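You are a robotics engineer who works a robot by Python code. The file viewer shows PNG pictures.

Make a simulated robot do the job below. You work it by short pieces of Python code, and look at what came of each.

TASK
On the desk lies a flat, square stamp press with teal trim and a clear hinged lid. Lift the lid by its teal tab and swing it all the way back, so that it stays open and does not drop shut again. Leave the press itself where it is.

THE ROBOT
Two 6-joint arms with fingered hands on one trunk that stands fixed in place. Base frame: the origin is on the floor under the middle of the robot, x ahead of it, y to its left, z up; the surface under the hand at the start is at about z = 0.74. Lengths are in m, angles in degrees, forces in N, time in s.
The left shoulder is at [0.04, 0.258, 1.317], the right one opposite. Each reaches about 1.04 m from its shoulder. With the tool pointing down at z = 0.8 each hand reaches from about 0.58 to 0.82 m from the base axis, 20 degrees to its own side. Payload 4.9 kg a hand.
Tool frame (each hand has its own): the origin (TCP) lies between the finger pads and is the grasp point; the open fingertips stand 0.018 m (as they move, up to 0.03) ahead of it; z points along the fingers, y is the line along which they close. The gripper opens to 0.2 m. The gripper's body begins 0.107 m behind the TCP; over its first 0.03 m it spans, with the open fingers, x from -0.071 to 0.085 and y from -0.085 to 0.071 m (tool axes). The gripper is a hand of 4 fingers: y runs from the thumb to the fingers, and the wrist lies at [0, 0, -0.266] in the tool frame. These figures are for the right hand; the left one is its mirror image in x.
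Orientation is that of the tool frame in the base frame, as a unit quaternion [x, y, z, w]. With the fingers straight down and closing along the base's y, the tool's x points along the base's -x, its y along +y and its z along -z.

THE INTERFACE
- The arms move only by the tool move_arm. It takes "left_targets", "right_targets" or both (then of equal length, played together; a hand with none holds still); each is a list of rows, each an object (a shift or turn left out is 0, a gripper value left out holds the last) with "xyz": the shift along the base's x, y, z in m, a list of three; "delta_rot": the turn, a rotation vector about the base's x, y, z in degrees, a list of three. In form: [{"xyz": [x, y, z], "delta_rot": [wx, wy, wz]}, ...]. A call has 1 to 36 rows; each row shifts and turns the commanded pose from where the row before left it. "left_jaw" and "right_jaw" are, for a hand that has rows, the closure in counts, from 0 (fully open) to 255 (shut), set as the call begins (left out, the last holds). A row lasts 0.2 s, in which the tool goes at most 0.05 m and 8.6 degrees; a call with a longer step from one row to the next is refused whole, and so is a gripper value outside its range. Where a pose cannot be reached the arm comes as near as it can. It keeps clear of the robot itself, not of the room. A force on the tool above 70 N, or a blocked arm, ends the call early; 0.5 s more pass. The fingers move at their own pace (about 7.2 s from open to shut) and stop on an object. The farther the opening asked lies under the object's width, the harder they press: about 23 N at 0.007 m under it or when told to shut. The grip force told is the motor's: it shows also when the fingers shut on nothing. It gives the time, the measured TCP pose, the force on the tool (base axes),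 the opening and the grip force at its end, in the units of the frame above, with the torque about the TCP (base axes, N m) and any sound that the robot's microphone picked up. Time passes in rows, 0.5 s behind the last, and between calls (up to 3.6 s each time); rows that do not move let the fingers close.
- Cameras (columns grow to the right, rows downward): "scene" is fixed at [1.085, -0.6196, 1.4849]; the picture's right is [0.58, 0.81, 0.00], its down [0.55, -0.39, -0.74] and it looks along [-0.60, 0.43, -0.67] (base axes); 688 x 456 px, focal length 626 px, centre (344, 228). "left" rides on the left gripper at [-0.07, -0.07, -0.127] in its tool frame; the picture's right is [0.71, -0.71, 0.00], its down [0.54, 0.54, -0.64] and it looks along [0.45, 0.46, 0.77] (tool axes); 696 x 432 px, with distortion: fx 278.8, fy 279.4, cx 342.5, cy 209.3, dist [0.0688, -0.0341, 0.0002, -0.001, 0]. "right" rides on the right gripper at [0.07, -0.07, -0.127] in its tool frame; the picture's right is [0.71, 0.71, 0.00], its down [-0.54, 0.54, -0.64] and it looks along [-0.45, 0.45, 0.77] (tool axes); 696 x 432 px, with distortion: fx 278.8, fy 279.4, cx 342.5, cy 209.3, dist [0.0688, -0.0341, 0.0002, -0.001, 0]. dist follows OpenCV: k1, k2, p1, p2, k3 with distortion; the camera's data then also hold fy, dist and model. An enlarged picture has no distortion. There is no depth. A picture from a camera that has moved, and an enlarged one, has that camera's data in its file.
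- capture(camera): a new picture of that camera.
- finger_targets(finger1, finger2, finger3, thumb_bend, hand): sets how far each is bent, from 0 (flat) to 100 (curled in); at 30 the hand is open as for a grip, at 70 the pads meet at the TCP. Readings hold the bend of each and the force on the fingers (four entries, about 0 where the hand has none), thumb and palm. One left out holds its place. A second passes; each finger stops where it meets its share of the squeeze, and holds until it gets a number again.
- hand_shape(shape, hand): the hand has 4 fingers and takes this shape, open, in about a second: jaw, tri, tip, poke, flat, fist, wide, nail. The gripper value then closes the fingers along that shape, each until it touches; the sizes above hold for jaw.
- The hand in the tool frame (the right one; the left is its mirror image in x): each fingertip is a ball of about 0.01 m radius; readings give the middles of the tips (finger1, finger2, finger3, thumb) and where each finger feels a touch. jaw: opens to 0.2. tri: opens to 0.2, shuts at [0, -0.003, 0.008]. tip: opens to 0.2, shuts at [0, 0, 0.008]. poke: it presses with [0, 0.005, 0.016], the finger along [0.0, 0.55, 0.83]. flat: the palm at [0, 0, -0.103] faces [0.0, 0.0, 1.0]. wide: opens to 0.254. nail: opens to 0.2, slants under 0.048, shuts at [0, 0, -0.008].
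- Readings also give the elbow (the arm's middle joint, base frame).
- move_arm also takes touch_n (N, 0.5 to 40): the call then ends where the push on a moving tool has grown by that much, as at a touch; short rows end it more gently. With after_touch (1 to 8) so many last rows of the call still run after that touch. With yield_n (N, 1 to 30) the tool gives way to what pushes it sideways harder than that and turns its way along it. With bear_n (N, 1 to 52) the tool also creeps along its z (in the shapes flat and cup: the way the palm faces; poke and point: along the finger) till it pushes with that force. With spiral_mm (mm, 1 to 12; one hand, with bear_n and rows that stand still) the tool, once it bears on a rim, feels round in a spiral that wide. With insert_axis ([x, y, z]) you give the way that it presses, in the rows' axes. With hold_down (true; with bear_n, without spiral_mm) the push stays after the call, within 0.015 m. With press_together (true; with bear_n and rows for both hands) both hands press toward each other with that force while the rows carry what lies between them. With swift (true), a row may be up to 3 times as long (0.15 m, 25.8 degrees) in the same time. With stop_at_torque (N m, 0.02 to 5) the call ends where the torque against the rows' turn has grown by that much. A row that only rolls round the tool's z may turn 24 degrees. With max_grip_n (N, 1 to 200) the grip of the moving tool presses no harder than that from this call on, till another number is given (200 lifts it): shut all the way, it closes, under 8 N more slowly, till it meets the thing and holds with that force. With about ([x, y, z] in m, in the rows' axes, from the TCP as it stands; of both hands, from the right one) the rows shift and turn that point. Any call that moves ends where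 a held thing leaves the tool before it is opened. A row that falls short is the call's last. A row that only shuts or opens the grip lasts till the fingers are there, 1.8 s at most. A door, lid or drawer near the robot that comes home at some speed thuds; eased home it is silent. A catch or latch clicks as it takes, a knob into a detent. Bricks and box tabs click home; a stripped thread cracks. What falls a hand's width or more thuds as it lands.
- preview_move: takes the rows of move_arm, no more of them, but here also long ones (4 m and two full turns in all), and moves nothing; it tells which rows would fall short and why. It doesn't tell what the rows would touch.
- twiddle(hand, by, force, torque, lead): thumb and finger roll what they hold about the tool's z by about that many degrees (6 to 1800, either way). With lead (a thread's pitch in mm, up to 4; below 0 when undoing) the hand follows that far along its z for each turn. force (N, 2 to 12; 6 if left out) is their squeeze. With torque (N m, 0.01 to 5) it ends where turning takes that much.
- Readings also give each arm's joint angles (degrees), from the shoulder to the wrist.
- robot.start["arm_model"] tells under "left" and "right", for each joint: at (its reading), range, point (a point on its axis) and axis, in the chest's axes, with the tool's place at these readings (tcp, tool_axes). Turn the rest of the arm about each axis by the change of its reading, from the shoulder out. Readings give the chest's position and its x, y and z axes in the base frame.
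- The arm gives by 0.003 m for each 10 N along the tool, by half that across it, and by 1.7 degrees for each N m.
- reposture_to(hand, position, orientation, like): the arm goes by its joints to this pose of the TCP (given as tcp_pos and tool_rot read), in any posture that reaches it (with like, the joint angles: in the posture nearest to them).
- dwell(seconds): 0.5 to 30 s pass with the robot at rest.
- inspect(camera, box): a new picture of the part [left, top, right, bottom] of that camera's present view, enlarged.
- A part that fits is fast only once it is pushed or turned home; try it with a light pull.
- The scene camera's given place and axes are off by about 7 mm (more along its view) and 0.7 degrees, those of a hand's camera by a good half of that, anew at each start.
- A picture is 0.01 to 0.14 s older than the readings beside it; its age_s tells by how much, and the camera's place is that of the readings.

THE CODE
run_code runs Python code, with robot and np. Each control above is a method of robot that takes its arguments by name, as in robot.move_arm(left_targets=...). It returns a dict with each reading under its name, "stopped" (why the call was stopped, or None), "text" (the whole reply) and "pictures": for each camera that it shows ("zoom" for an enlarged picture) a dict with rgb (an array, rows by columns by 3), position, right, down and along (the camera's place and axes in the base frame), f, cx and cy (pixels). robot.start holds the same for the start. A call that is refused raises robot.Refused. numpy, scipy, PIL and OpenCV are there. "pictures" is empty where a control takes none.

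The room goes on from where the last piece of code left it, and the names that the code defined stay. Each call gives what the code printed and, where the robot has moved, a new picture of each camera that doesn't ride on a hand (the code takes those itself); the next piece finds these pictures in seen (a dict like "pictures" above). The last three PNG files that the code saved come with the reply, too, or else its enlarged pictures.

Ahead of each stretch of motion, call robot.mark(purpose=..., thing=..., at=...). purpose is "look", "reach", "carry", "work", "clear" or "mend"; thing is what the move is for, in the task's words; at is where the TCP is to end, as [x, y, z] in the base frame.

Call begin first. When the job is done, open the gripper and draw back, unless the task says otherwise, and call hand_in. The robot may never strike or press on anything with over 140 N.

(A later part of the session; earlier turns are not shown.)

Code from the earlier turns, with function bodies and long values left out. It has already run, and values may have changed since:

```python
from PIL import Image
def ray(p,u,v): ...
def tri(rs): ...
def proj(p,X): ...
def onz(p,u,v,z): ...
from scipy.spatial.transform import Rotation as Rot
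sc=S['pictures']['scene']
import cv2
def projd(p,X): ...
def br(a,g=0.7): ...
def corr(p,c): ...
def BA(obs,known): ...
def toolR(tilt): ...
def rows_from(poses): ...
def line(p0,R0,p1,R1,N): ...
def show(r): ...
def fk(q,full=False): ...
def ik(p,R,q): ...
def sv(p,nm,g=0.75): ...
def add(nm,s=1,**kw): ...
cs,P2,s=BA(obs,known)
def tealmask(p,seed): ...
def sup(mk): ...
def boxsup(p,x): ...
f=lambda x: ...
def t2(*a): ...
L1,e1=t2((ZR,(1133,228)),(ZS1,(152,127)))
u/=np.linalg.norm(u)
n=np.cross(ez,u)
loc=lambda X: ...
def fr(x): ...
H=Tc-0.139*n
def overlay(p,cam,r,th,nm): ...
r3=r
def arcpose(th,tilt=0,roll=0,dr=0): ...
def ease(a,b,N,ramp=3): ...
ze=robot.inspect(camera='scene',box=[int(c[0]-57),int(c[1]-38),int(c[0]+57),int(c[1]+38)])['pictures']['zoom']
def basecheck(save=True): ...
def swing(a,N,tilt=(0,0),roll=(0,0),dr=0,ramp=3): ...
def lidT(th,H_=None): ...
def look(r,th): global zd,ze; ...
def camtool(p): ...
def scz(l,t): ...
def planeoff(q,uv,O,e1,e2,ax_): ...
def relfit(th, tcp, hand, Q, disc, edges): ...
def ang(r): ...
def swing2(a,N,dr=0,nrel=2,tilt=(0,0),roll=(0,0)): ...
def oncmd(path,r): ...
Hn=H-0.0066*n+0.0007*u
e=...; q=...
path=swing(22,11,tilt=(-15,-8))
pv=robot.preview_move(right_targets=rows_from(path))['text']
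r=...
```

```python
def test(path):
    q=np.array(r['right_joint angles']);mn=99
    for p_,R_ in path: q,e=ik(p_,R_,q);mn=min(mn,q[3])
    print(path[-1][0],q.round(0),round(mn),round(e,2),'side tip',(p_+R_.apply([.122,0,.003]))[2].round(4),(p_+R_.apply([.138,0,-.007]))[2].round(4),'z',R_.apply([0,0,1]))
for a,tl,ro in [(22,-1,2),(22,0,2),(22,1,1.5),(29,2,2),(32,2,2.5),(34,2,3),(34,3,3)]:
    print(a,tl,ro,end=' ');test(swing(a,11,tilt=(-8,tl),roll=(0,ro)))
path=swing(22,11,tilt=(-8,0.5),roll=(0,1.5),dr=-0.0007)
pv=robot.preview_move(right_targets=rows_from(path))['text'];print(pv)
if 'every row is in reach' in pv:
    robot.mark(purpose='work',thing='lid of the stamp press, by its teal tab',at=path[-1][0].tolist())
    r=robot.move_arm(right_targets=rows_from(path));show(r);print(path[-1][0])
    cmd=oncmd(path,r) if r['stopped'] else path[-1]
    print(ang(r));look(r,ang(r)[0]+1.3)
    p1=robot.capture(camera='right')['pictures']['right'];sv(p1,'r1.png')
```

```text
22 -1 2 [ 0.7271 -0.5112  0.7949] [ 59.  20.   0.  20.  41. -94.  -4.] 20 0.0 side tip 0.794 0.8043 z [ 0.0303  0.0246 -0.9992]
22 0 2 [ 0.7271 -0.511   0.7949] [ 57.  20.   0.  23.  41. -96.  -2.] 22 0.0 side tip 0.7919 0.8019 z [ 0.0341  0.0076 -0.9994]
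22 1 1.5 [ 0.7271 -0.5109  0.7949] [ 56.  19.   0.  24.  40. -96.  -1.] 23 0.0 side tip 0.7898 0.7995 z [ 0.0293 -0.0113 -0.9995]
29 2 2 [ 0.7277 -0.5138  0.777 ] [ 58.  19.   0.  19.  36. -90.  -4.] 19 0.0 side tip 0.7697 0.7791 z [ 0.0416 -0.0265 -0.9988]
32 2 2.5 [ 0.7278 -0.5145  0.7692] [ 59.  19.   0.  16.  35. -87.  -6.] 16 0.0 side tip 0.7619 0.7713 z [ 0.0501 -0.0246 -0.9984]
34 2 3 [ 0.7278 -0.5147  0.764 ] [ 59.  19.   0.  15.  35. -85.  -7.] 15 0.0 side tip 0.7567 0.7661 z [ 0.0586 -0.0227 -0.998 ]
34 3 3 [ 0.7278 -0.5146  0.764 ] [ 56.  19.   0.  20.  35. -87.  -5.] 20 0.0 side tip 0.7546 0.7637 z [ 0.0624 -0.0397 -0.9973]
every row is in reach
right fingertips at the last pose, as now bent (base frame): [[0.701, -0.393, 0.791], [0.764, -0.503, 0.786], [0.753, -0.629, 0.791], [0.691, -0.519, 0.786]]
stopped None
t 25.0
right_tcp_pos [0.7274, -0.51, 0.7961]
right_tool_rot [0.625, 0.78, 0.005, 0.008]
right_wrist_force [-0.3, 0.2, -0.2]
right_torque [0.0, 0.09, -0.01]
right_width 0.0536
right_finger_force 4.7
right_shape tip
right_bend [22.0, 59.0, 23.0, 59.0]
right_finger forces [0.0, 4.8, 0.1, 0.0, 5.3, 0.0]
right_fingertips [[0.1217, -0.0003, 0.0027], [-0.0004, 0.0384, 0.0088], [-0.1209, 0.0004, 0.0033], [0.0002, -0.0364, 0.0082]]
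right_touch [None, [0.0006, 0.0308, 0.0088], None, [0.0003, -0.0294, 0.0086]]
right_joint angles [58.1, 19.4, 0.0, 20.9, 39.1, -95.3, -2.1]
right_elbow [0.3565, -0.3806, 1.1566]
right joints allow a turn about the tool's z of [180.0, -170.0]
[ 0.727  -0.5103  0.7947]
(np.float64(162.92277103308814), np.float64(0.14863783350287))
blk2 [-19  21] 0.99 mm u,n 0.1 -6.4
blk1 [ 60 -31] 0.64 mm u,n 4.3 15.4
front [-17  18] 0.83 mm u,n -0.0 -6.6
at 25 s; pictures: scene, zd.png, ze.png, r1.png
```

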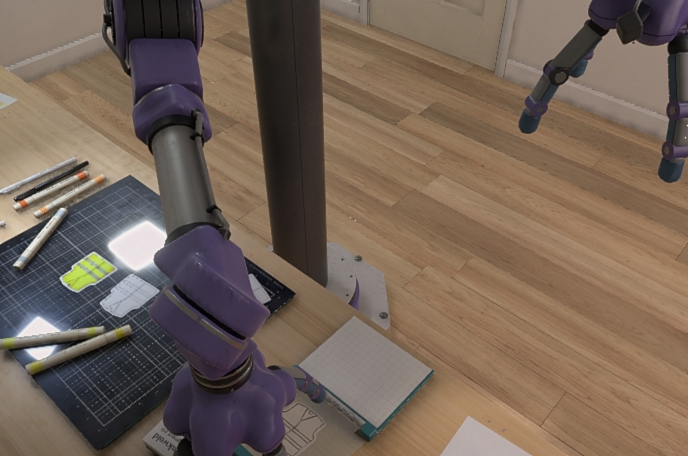

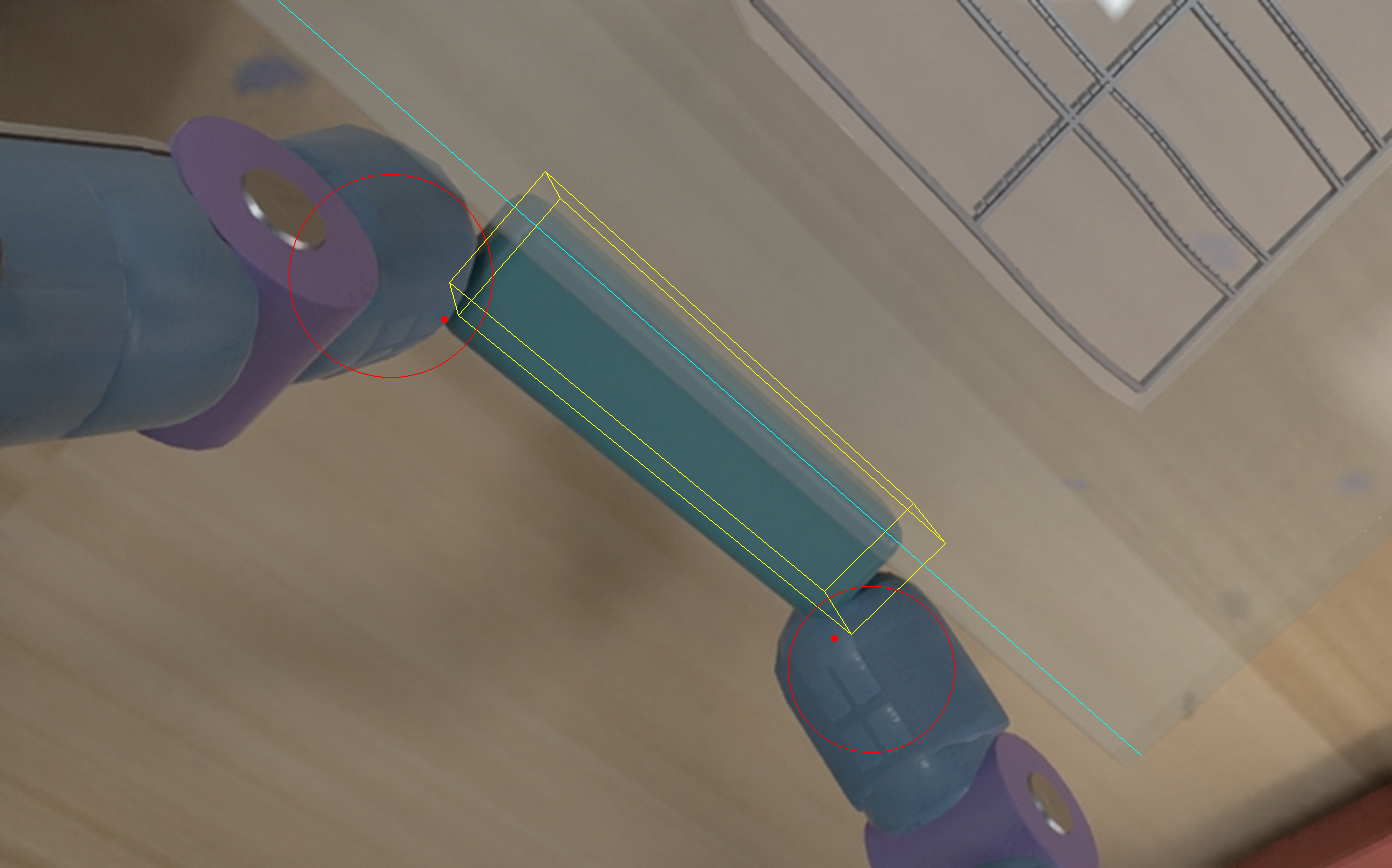

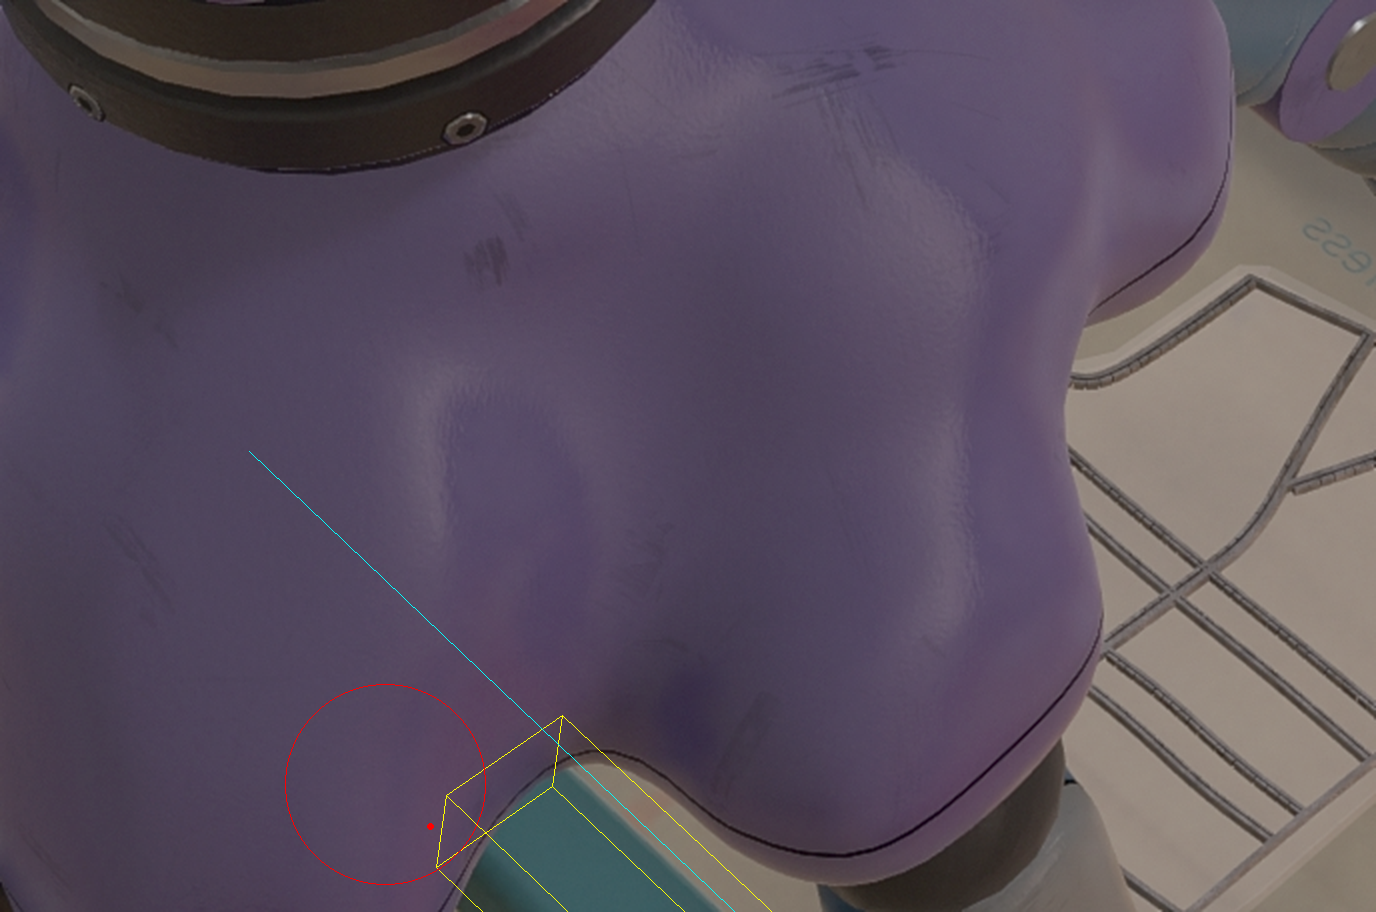

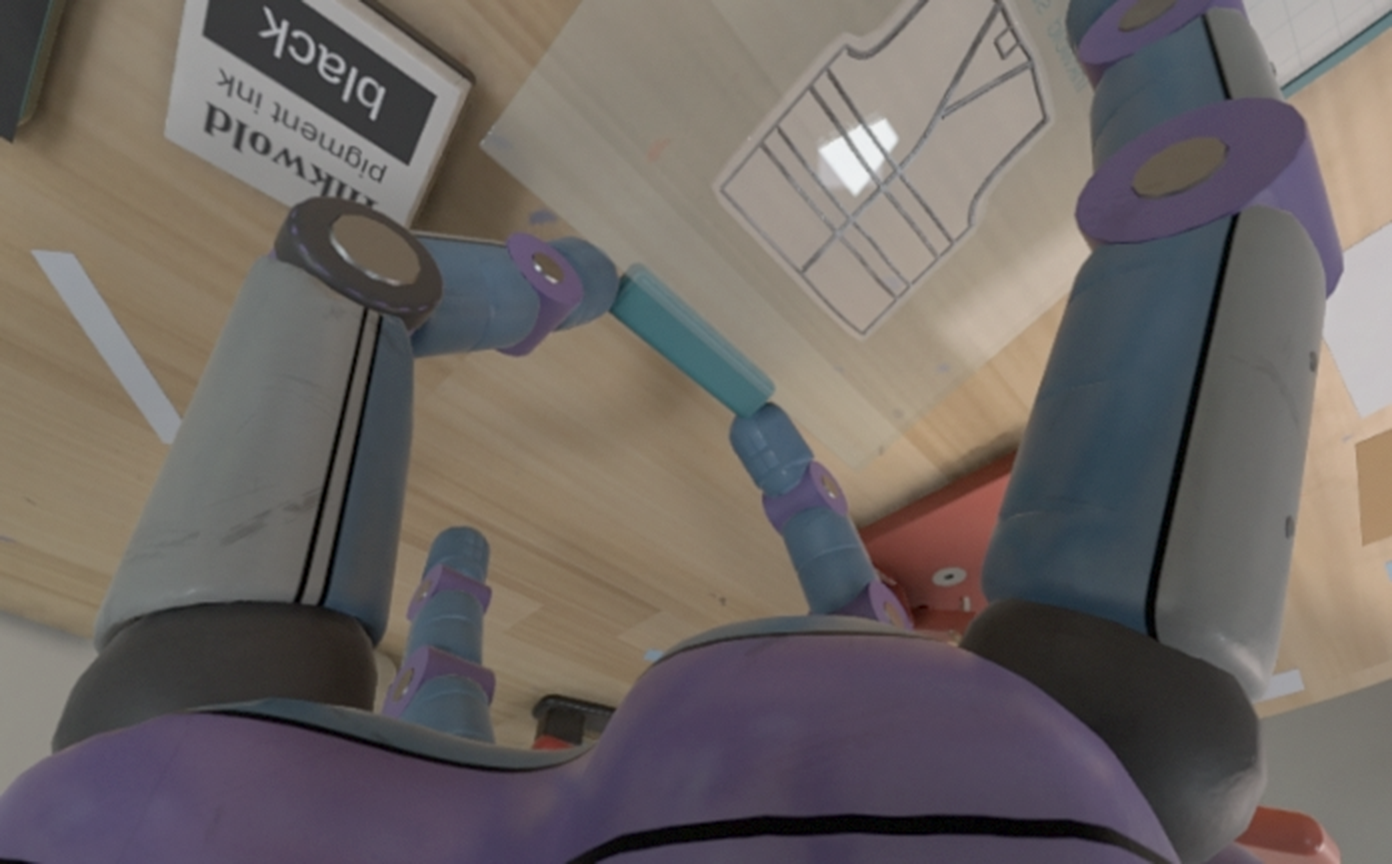

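```python
def rayd(p,uv):
    und=cv2.undistortPoints(np.array([[uv]],float),np.array([[278.8,0,342.5],[0,279.4,209.3],[0,0,1]]),np.array(p['dist'])).ravel()
    return ray(corr(p,cs['r']),und[0]*278.8+342.5,und[1]*279.4+209.3)
SC=corr(sc,cs['s'])
X,e=tri([rayd(p1,(236,41)),rayd(pic0_right,(329,165)),ray(SC,208,428)]);print('ink corner',loc(X),e)
o,d=rayd(p1,(241,72.5));Xl=o+d*((0.789-o[2])/d[2]);print('lid corner now',loc(Xl))
Hn=H-0.0077*n+0.0003*u;Hn[2]=0.7522
print('model now',loc(lidT(164.3)(L1)),'at 180',loc(lidT(180)(L1)))
for a,tl,ro in [(9,2,2.5),(10,2,2.5),(11,2,3),(12,2,3)]:
    print(a,tl,ro,end=' ');test(swing(a,11,tilt=(.5,tl),roll=(1.5,ro),dr=-.001))
```

```text
ink corner [-0.0857 -0.2818  0.7577] [np.float64(0.0020739852910761918), np.float64(0.0019326479442950673), np.float64(0.0007916374085258541)]
lid corner now [-0.075  -0.2773  0.789 ]
model now [-0.0751 -0.2767  0.788 ] at 180 [-0.0751 -0.2815  0.7515]
9 2 2.5 [ 0.7274 -0.5127  0.7718] [ 57.  19.   0.  20.  36. -89.  -5.] 20 0.0 side tip 0.7646 0.774 z [ 0.0501 -0.0246 -0.9984]
10 2 2.5 [ 0.7274 -0.5129  0.7693] [ 58.  19.   0.  18.  36. -88.  -5.] 18 0.0 side tip 0.762 0.7714 z [ 0.0501 -0.0246 -0.9984]
11 2 3 [ 0.7274 -0.513   0.7667] [ 56.  19.   0.  19.  36. -88.  -5.] 19 0.0 side tip 0.7595 0.7689 z [ 0.0586 -0.0227 -0.998 ]
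12 2 3 [ 0.7274 -0.5131  0.7641] [ 57.  19.   0.  17.  35. -87.  -6.] 17 0.0 side tip 0.7569 0.7663 z [ 0.0586 -0.0227 -0.998 ]
at 25 s; pictures: none, as the robot has not moved
```

```python
path=swing(10.5,11,tilt=(.5,2),roll=(1.5,2.7),dr=-.0015)
robot.mark(purpose='work',thing='lid of the stamp press, by its teal tab',at=path[-1][0].tolist())
r=robot.move_arm(right_targets=rows_from(path),right_jaw=197,touch_n=6);show(r);print(path[-1][0])
cmd=oncmd(path,r) if r['stopped'] else path[-1]
print([l for l in r['text'].split('\n') if not l.startswith(('left','right','chest'))])
print(ang(r));look(r,ang(r)[0]+1.3)
p1=robot.capture(camera='right')['pictures']['right'];sv(p1,'r1.png')
```

```text
stopped None
t 27.5
right_tcp_pos [0.7273, -0.512, 0.7706]
right_tool_rot [0.629, 0.777, 0.01, 0.021]
right_wrist_force [0.3, -0.7, 2.4]
right_torque [0.37, 0.13, -0.01]
right_width 0.0536
right_finger_force 5.1
right_shape tip
right_bend [22.0, 58.0, 23.0, 59.0]
right_finger forces [3.1, 5.2, 0.0, 0.1, 4.8, 0.0]
right_fingertips [[0.1227, -0.0005, 0.0026], [-0.0002, 0.0386, 0.0091], [-0.1209, 0.0004, 0.0033], [0.0002, -0.0364, 0.0082]]
right_touch [[0.1211, -0.0002, 0.0101], [-0.0001, 0.0306, 0.0094], None, [0.0, -0.0292, 0.0094]]
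right_joint angles [60.1, 19.2, 0.0, 13.4, 35.1, -86.1, -6.5]
right_elbow [0.3638, -0.3814, 1.1688]
right joints allow a turn about the tool's z of [180.0, -160.0]
[ 0.7273 -0.5125  0.768 ]
['t: 27.5']
(np.float64(172.799233921265), np.float64(0.14555367271815883))
blk2 [-13  16] 0.99 mm u,n 0.3 -4.7
blk1 [-15  14] 0.95 mm u,n 0.1 -5.0
front [-13  12] 0.84 mm u,n -0.3 -4.7
at 27 s; pictures: scene, zd.png, ze.png, r1.png
```

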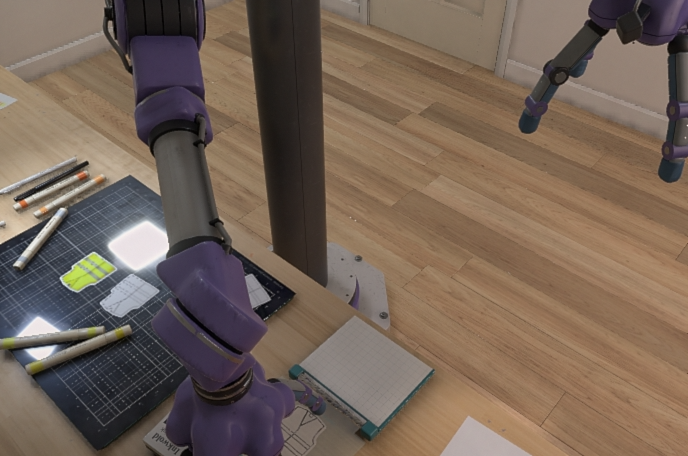

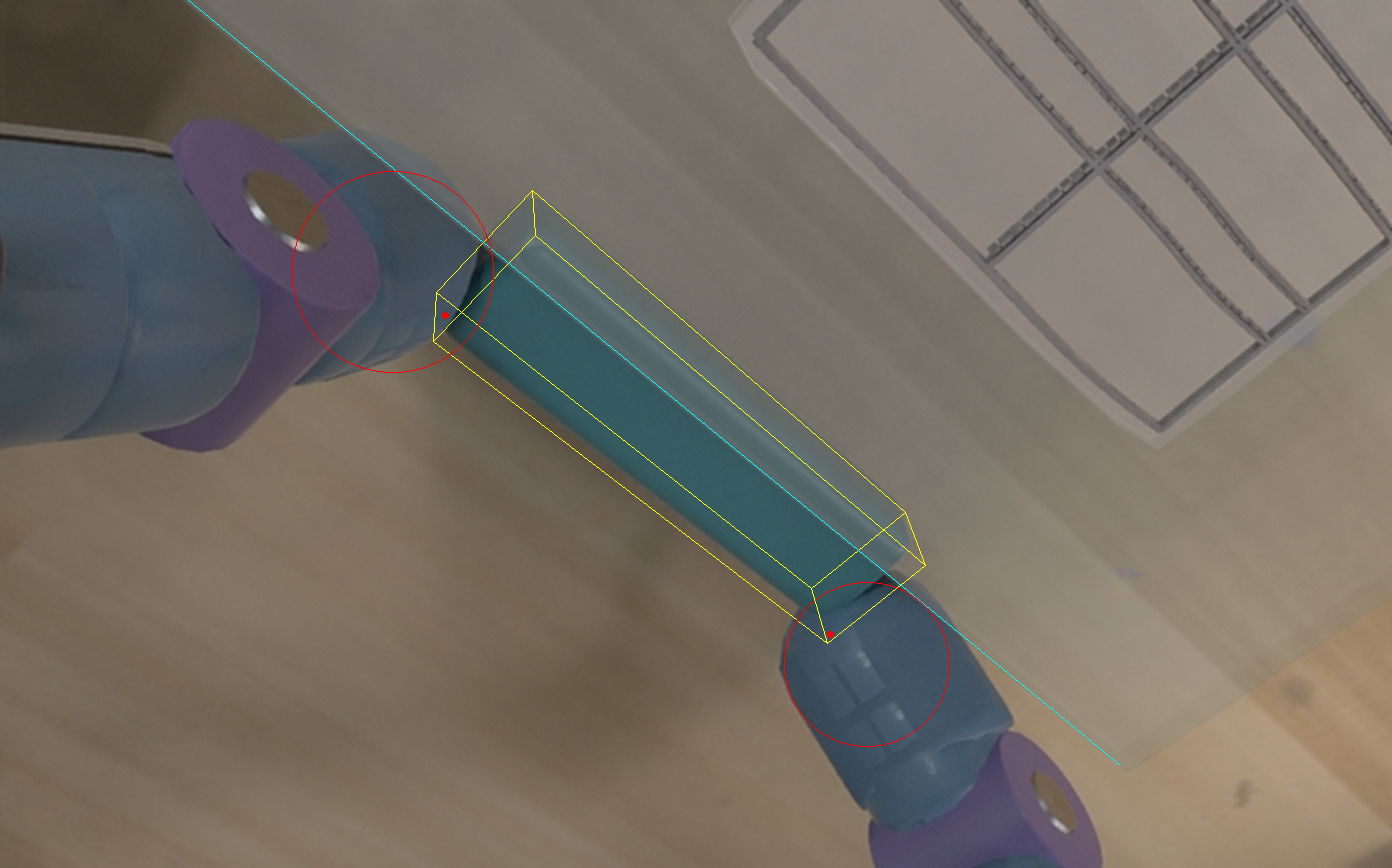

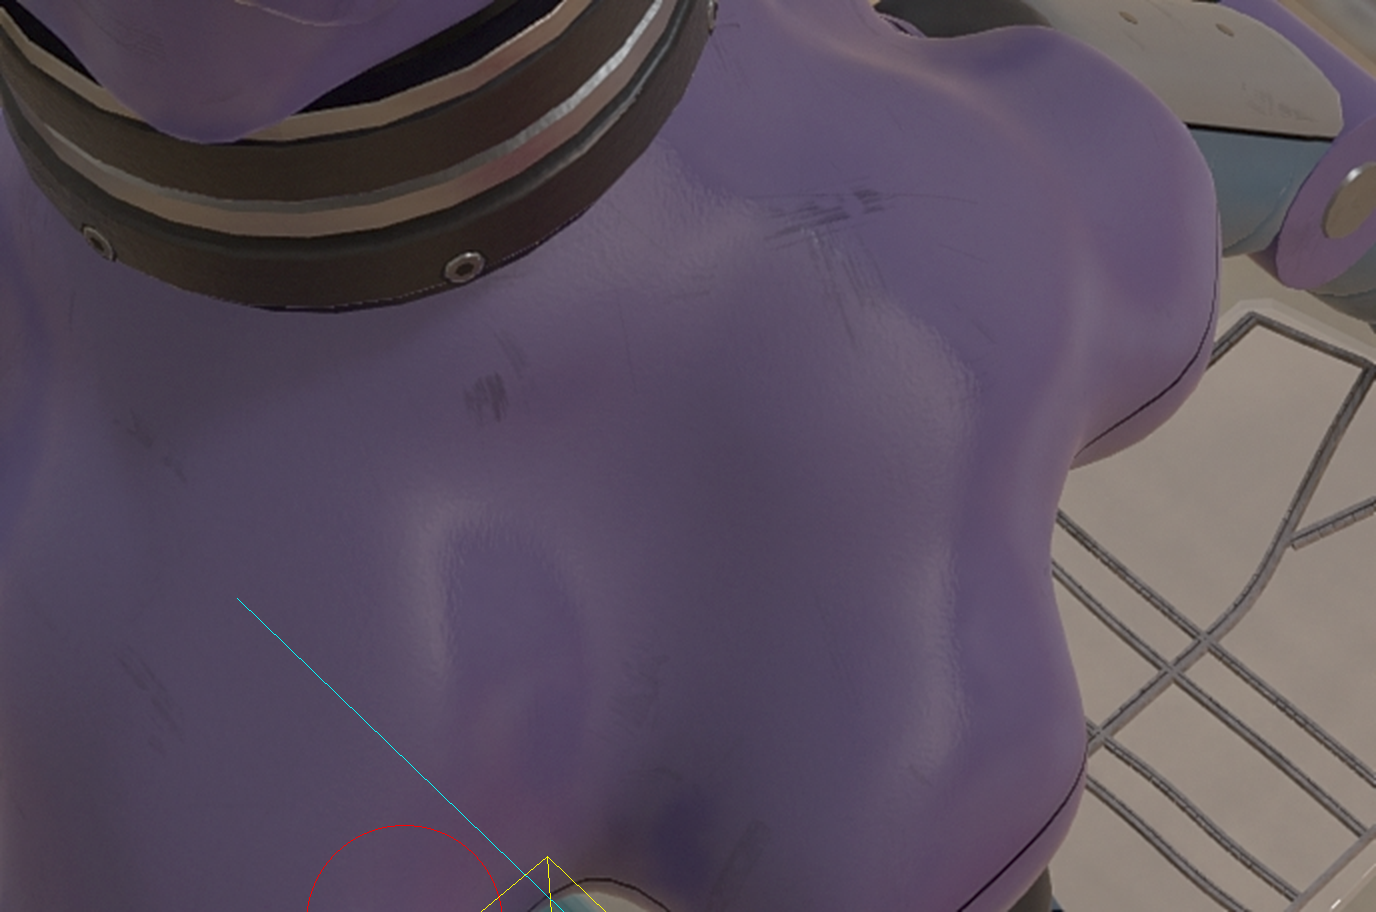

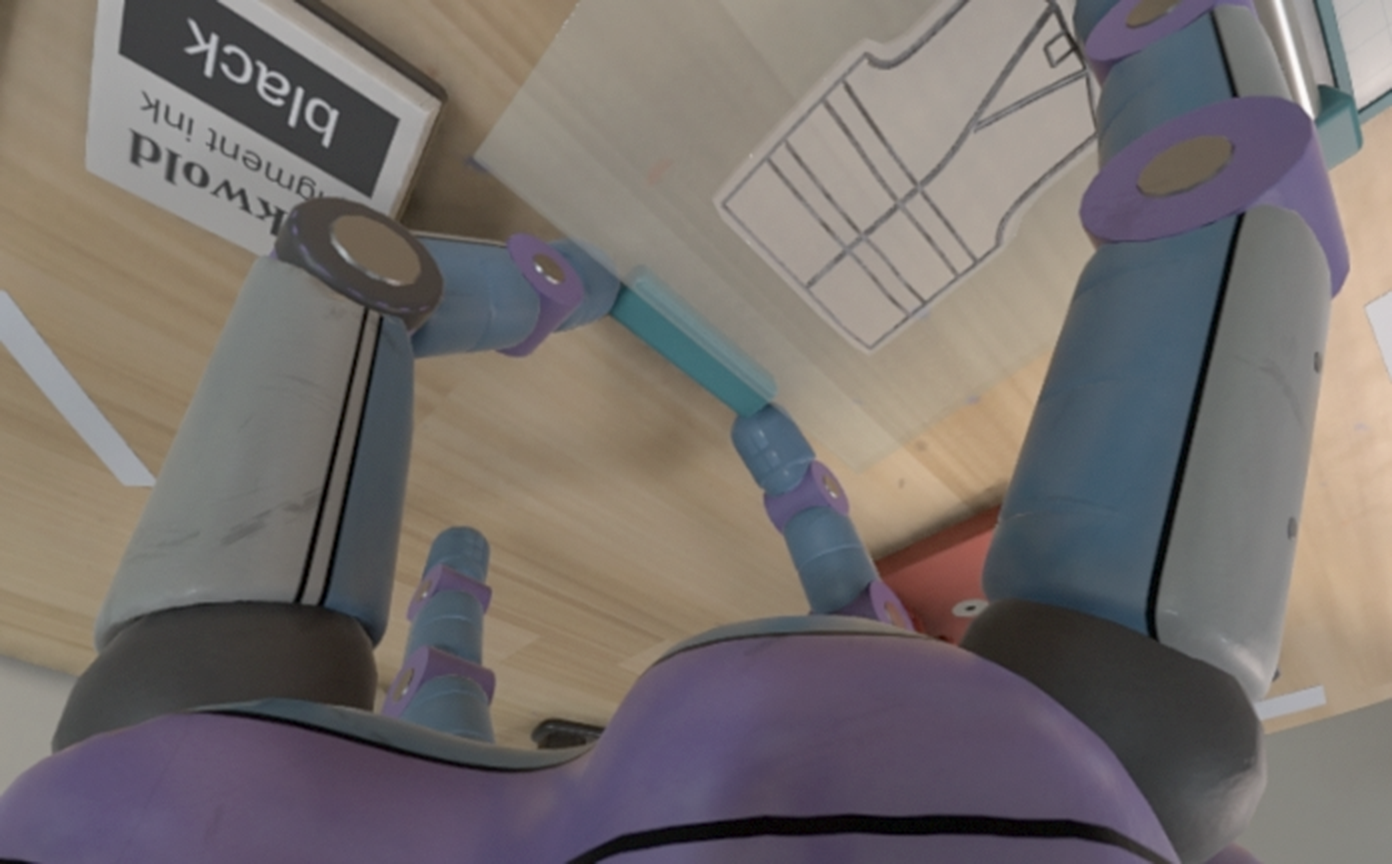

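```python
robot.mark(purpose='clear',thing='teal tab of the stamp press lid',at=cmd[0].tolist())
r=robot.move_arm(right_targets=[{'xyz':[0,0,0]}],right_jaw=163);show(r)
print([l for l in r['text'].split('\n') if not l.startswith(('left','right','chest'))])
Hn=H-0.0058*n+0.0002*u;Hn[2]=0.7522
look(r,180)
p1=robot.capture(camera='right')['pictures']['right'];sv(p1,'r1.png')
```

```text
stopped None
t 28.8
right_tcp_pos [0.7276, -0.5134, 0.769]
right_tool_rot [0.627, 0.778, 0.007, 0.024]
right_wrist_force [-0.5, 0.2, -0.8]
right_mean force [0.05, -0.64, 1.4]
right_torque [-0.02, -0.04, 0.02]
right_width 0.0728
right_finger_force 0.1
right_shape tip
right_bend [0.0, 55.0, 0.0, 55.0]
right_finger forces [0.0, 0.0, 0.0, 0.0, 0.0, 0.0]
right_fingertips [[0.1462, 0.0001, -0.0125], [0.0, 0.046, 0.008], [-0.1446, 0.0001, -0.0127], [-0.0002, -0.0461, 0.0079]]
right_joint angles [59.8, 19.0, 0.0, 13.7, 34.5, -85.7, -6.4]
right_elbow [0.3615, -0.3803, 1.171]
right joints allow a turn about the tool's z of [180.0, -160.0]
['t: 28.8']
blk2 [-14  16] 0.99 mm u,n 0.2 -4.8
blk1 [-15  13] 0.95 mm u,n -0.1 -4.8
front [-12  12] 0.84 mm u,n -0.1 -4.5
at 29 s; pictures: scene, zd.png, ze.png, r1.png
```

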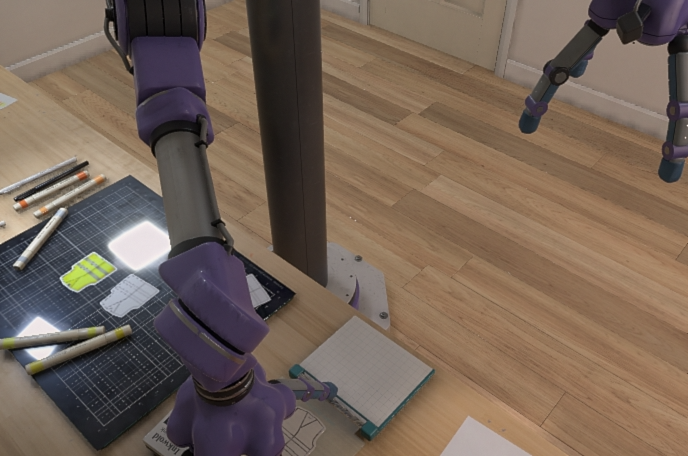

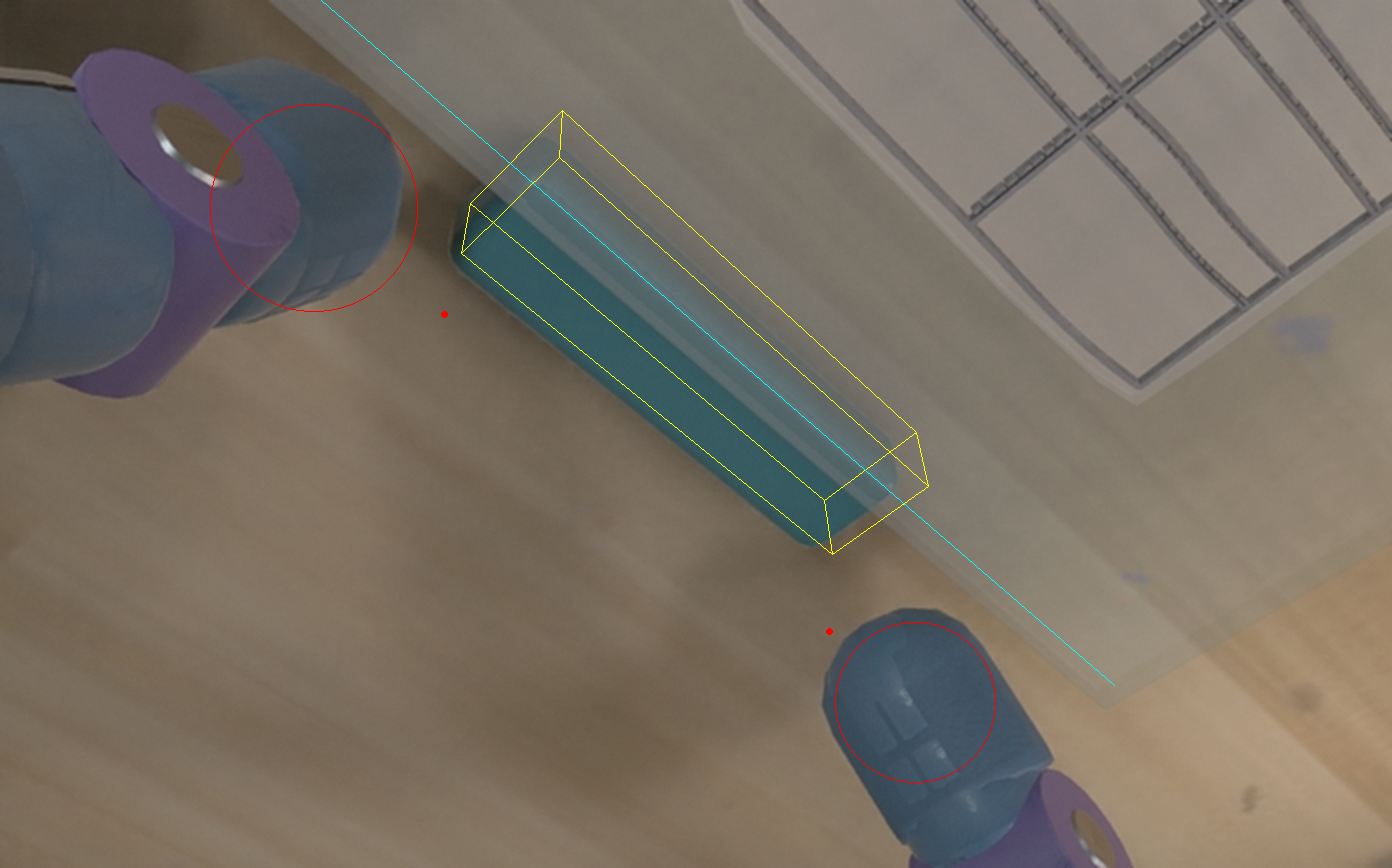

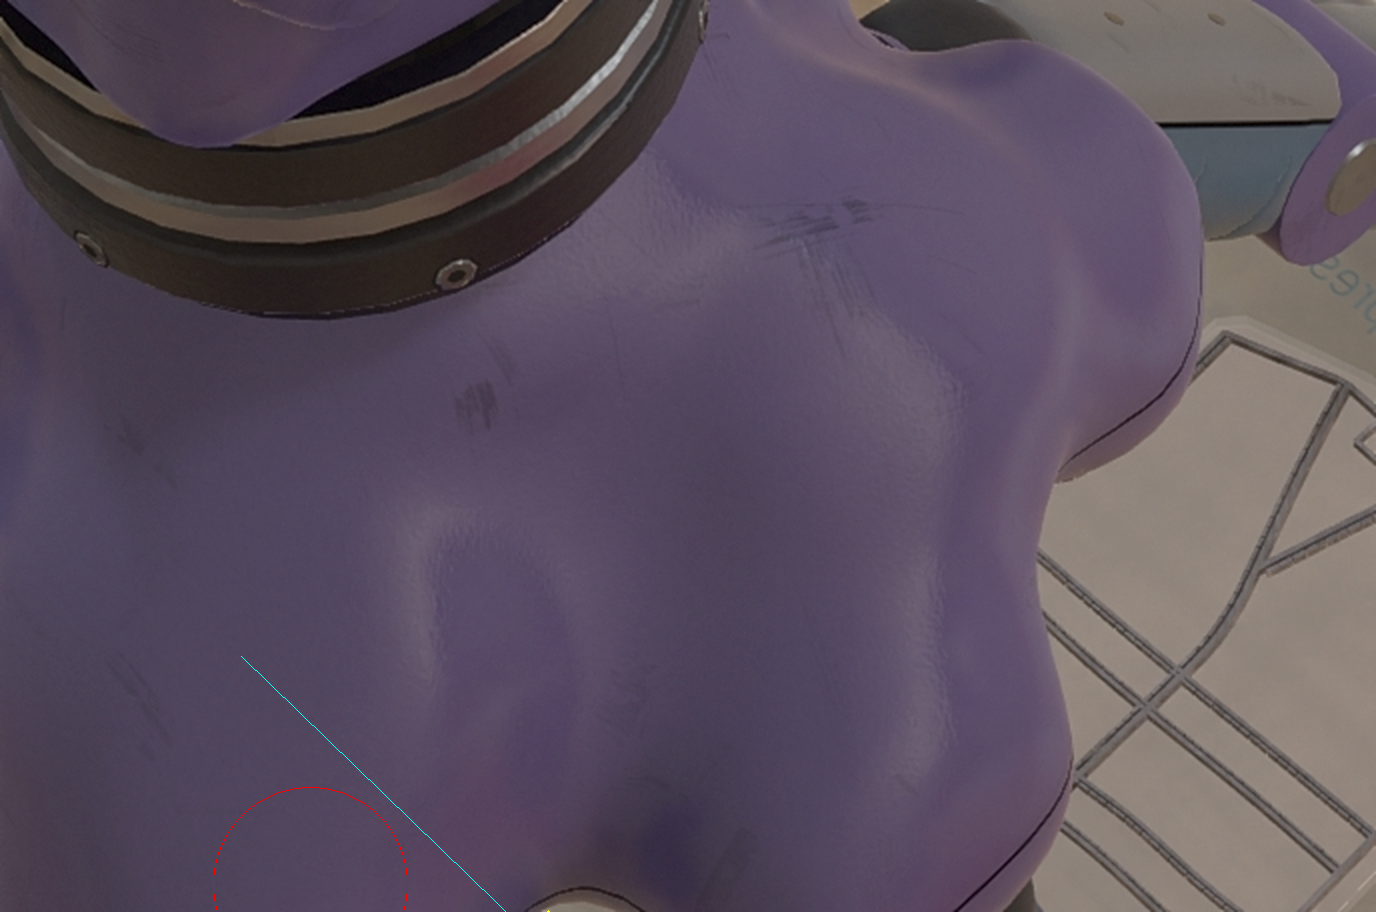

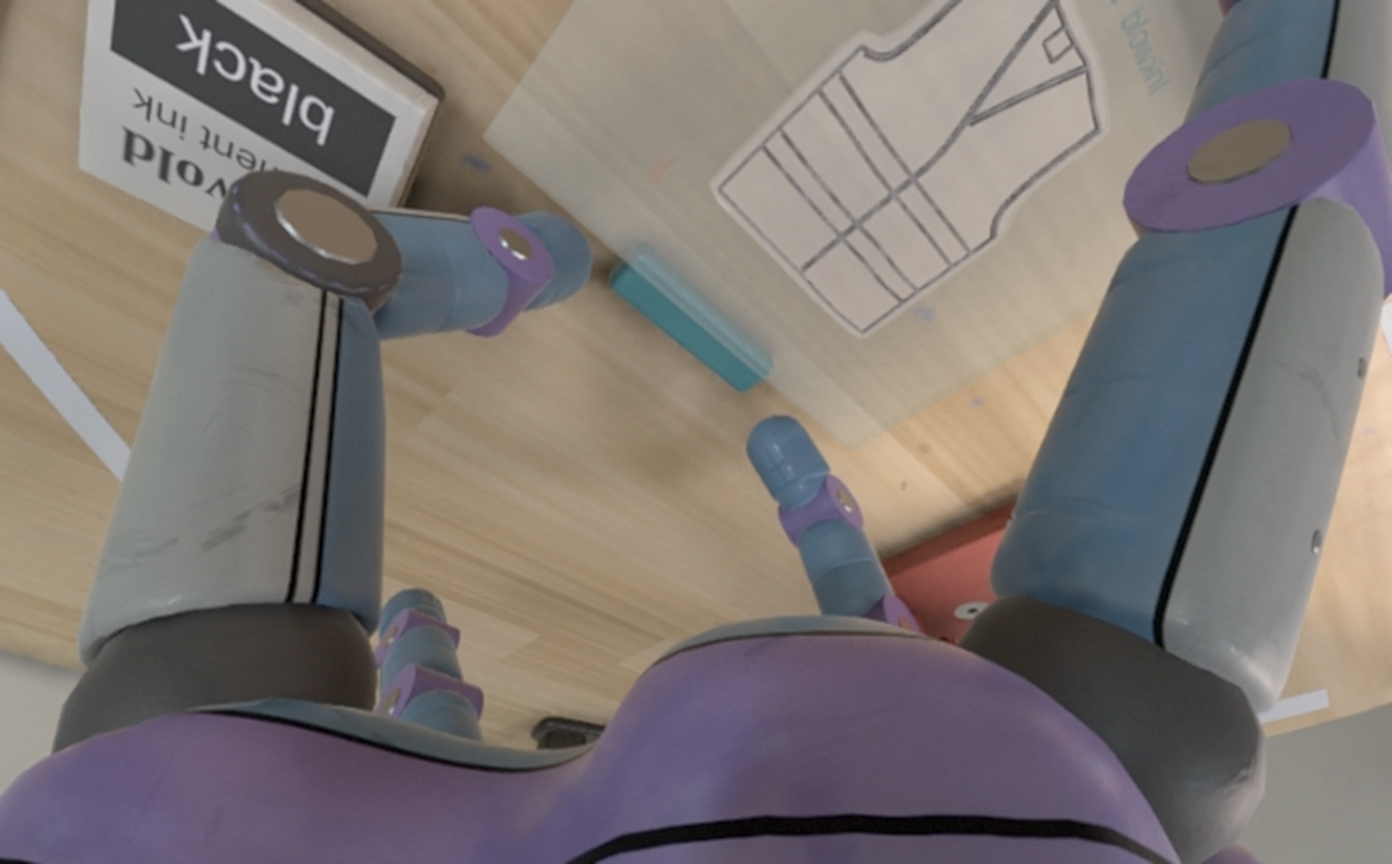

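```python
p0=cmd[0];pc=p0+[0,0,0.16];pe=np.array([0.60,-0.56,0.98]);w=(toolR(0)*cmd[1].inv()).as_rotvec()
path=[((1-s_)**2*p0+2*s_*(1-s_)*pc+s_**2*pe,Rot.from_rotvec(w*s_)*cmd[1]) for s_ in ease(0,1,18,4)]
pv=robot.preview_move(right_targets=rows_from(path))['text'];print(pv)
if 'every row is in reach' in pv:
    robot.mark(purpose='clear',thing='stamp press',at=pe.tolist())
    r=robot.move_arm(right_targets=rows_from(path),right_jaw=0);show(r);cmd=path[-1]
    print([l for l in r['text'].split('\n') if not l.startswith(('left','right','chest'))])
    basecheck(False)
    sv(robot.capture(camera='right')['pictures']['right'],'r1.png')
    sv(robot.inspect(camera='scene',box=[130,270,470,456])['pictures']['zoom'],'ze.png')
```

```text
every row is in reach
right fingertips at the last pose, as now bent (base frame): [[0.569, -0.418, 0.993], [0.645, -0.551, 0.972], [0.631, -0.702, 0.992], [0.555, -0.57, 0.972]]
stopped None
t 32.8
right_tcp_pos [0.5995, -0.5591, 0.9808]
right_tool_rot [0.629, 0.778, 0.0, -0.001]
right_wrist_force [0.0, -0.1, 1.1]
right_torque [-0.01, -0.01, -0.02]
right_width 0.1986
right_finger_force 0.1
right_shape tip
right_bend [0.0, 30.0, 0.0, 31.0]
right_finger forces [0.1, 0.0, 0.1, 0.1, 0.0, 0.0]
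right_fingertips [[0.1451, -0.0001, -0.0127], [0.0, 0.1107, 0.008], [-0.1426, 0.0002, -0.0101], [-0.0002, -0.1086, 0.0082]]
right_joint angles [35.4, 38.4, 0.0, 78.1, 101.5, -156.2, 46.9]
right_elbow [0.2364, -0.4891, 1.0966]
right joints allow a turn about the tool's z of [120.0, -220.0]
['t: 32.8']
blk2 [-14  16] 0.99 mm u,n 0.2 -4.8
blk1 [-15  14] 0.98 mm u,n 0.1 -5.0
front [-12  12] 0.84 mm u,n -0.1 -4.5
at 33 s; pictures: scene, r1.png, ze.png
```

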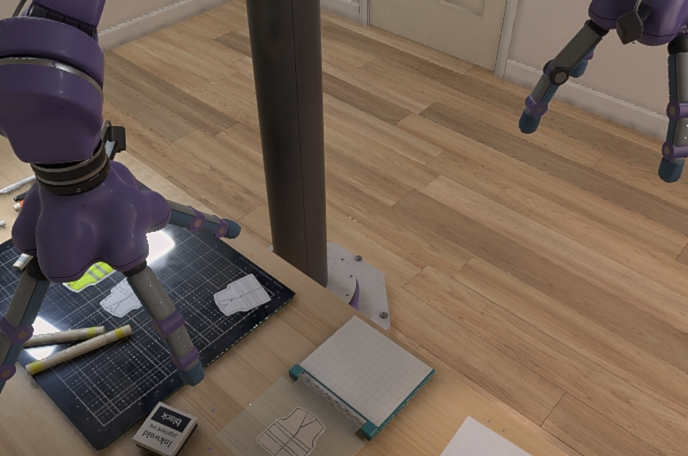

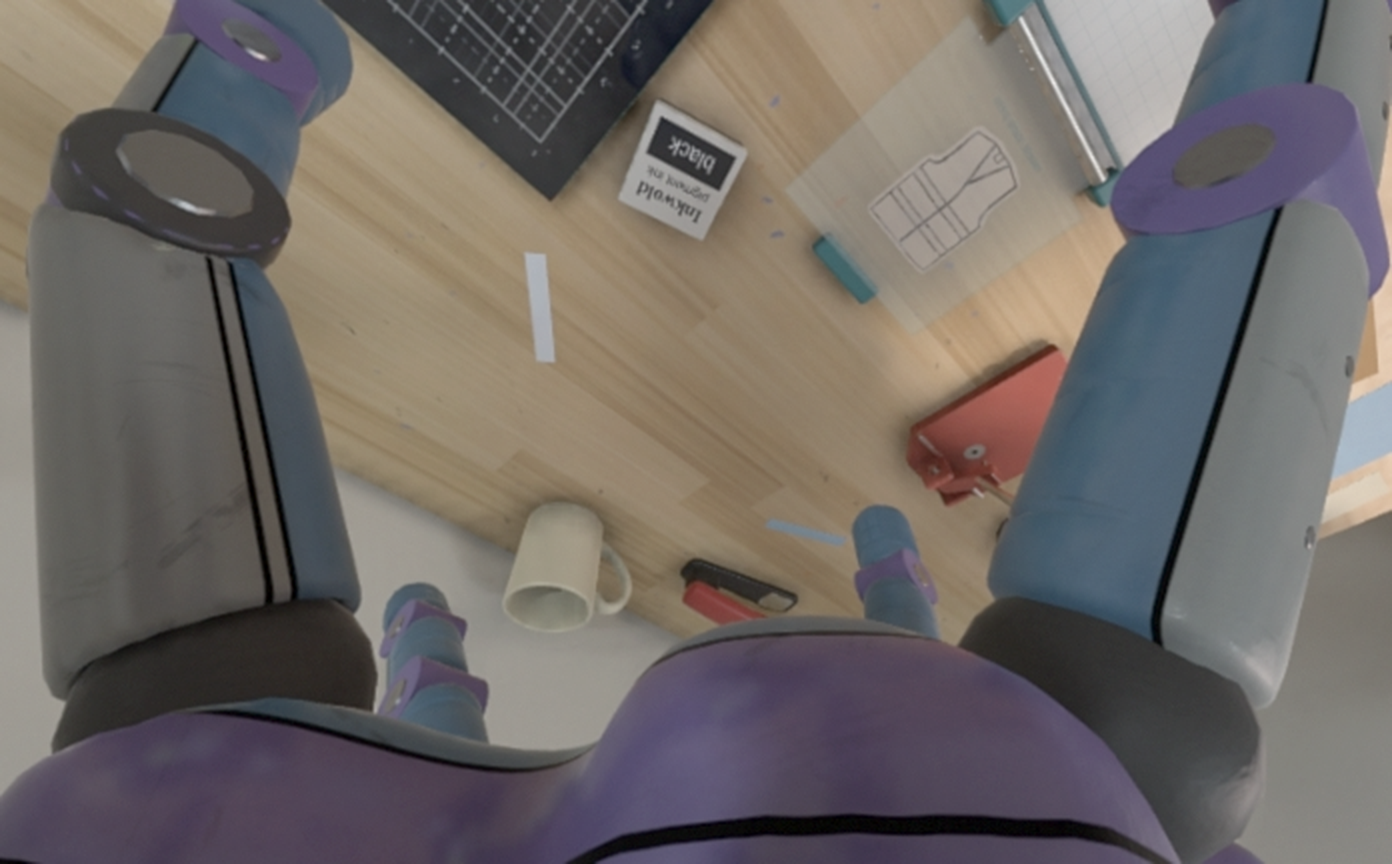

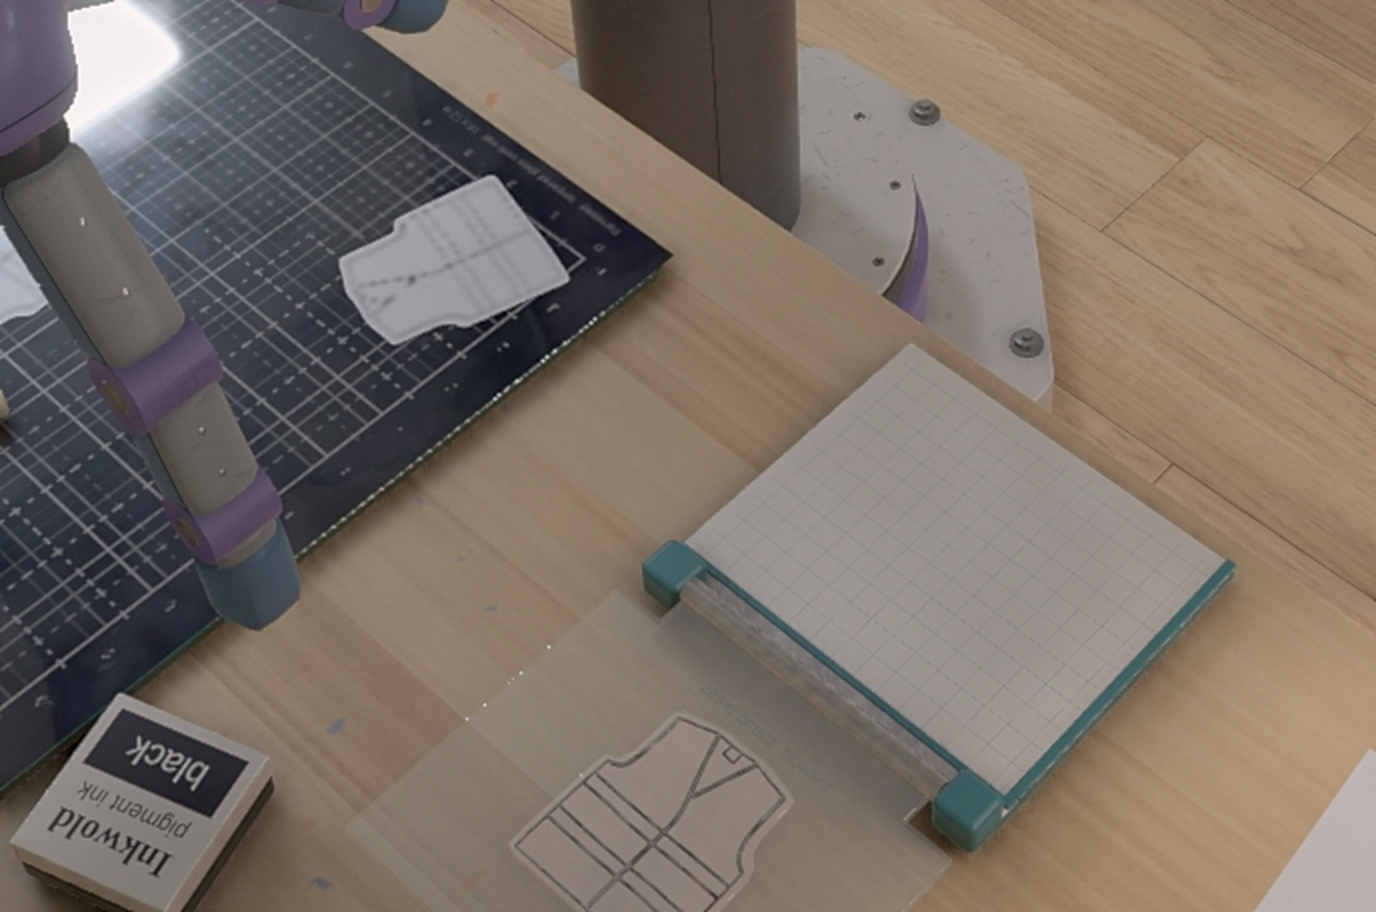

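```python
now=robot.capture(camera='scene')['pictures']['scene']
a=np.hstack([sc['rgb'][390:456,125:215],now['rgb'][390:456,125:215]])
Image.fromarray(a).resize((180*8,66*8),Image.BICUBIC).save('ink.png')
Image.fromarray(np.vstack([sc['rgb'],now['rgb']])).save('cmp.png')
pn=robot.capture(camera='right')['pictures']['right']
def top(p,uv,z=.7577):
    o,d=rayd(p,(uv[0]/2,uv[1]/2));return o+d*(z-o[2])/d[2]
old=np.array([top(pic0_right,(2*a_,2*b_)) for a_,b_ in [(327,133),(329,165),(296,165),(291,132)]])
new=np.array([top(pn,uv) for uv in [(658,101),(747,151),(702,239),(619,198)]])
print(old,new,'shift',new.mean(0)-old.mean(0),np.linalg.norm(new.mean(0)-old.mean(0)))
A=(old-old.mean(0))[:,:2]@[1,1j];B=(new-new.mean(0))[:,:2]@[1,1j];print('turn',np.degrees(np.angle((B*A.conj()).sum())))
```

```text
[[ 0.5878 -0.5434  0.7577]
 [ 0.6426 -0.5225  0.7577]
 [ 0.6619 -0.5763  0.7577]
 [ 0.6057 -0.5976  0.7577]] [[ 0.5692 -0.557   0.7577]
 [ 0.6181 -0.5277  0.7577]
 [ 0.6482 -0.577   0.7577]
 [ 0.5988 -0.6066  0.7577]] shift [-0.016  -0.0071  0.    ] 0.017480068822278177
turn 11.08615541988363
at 33 s; pictures: ink.png, cmp.png
```

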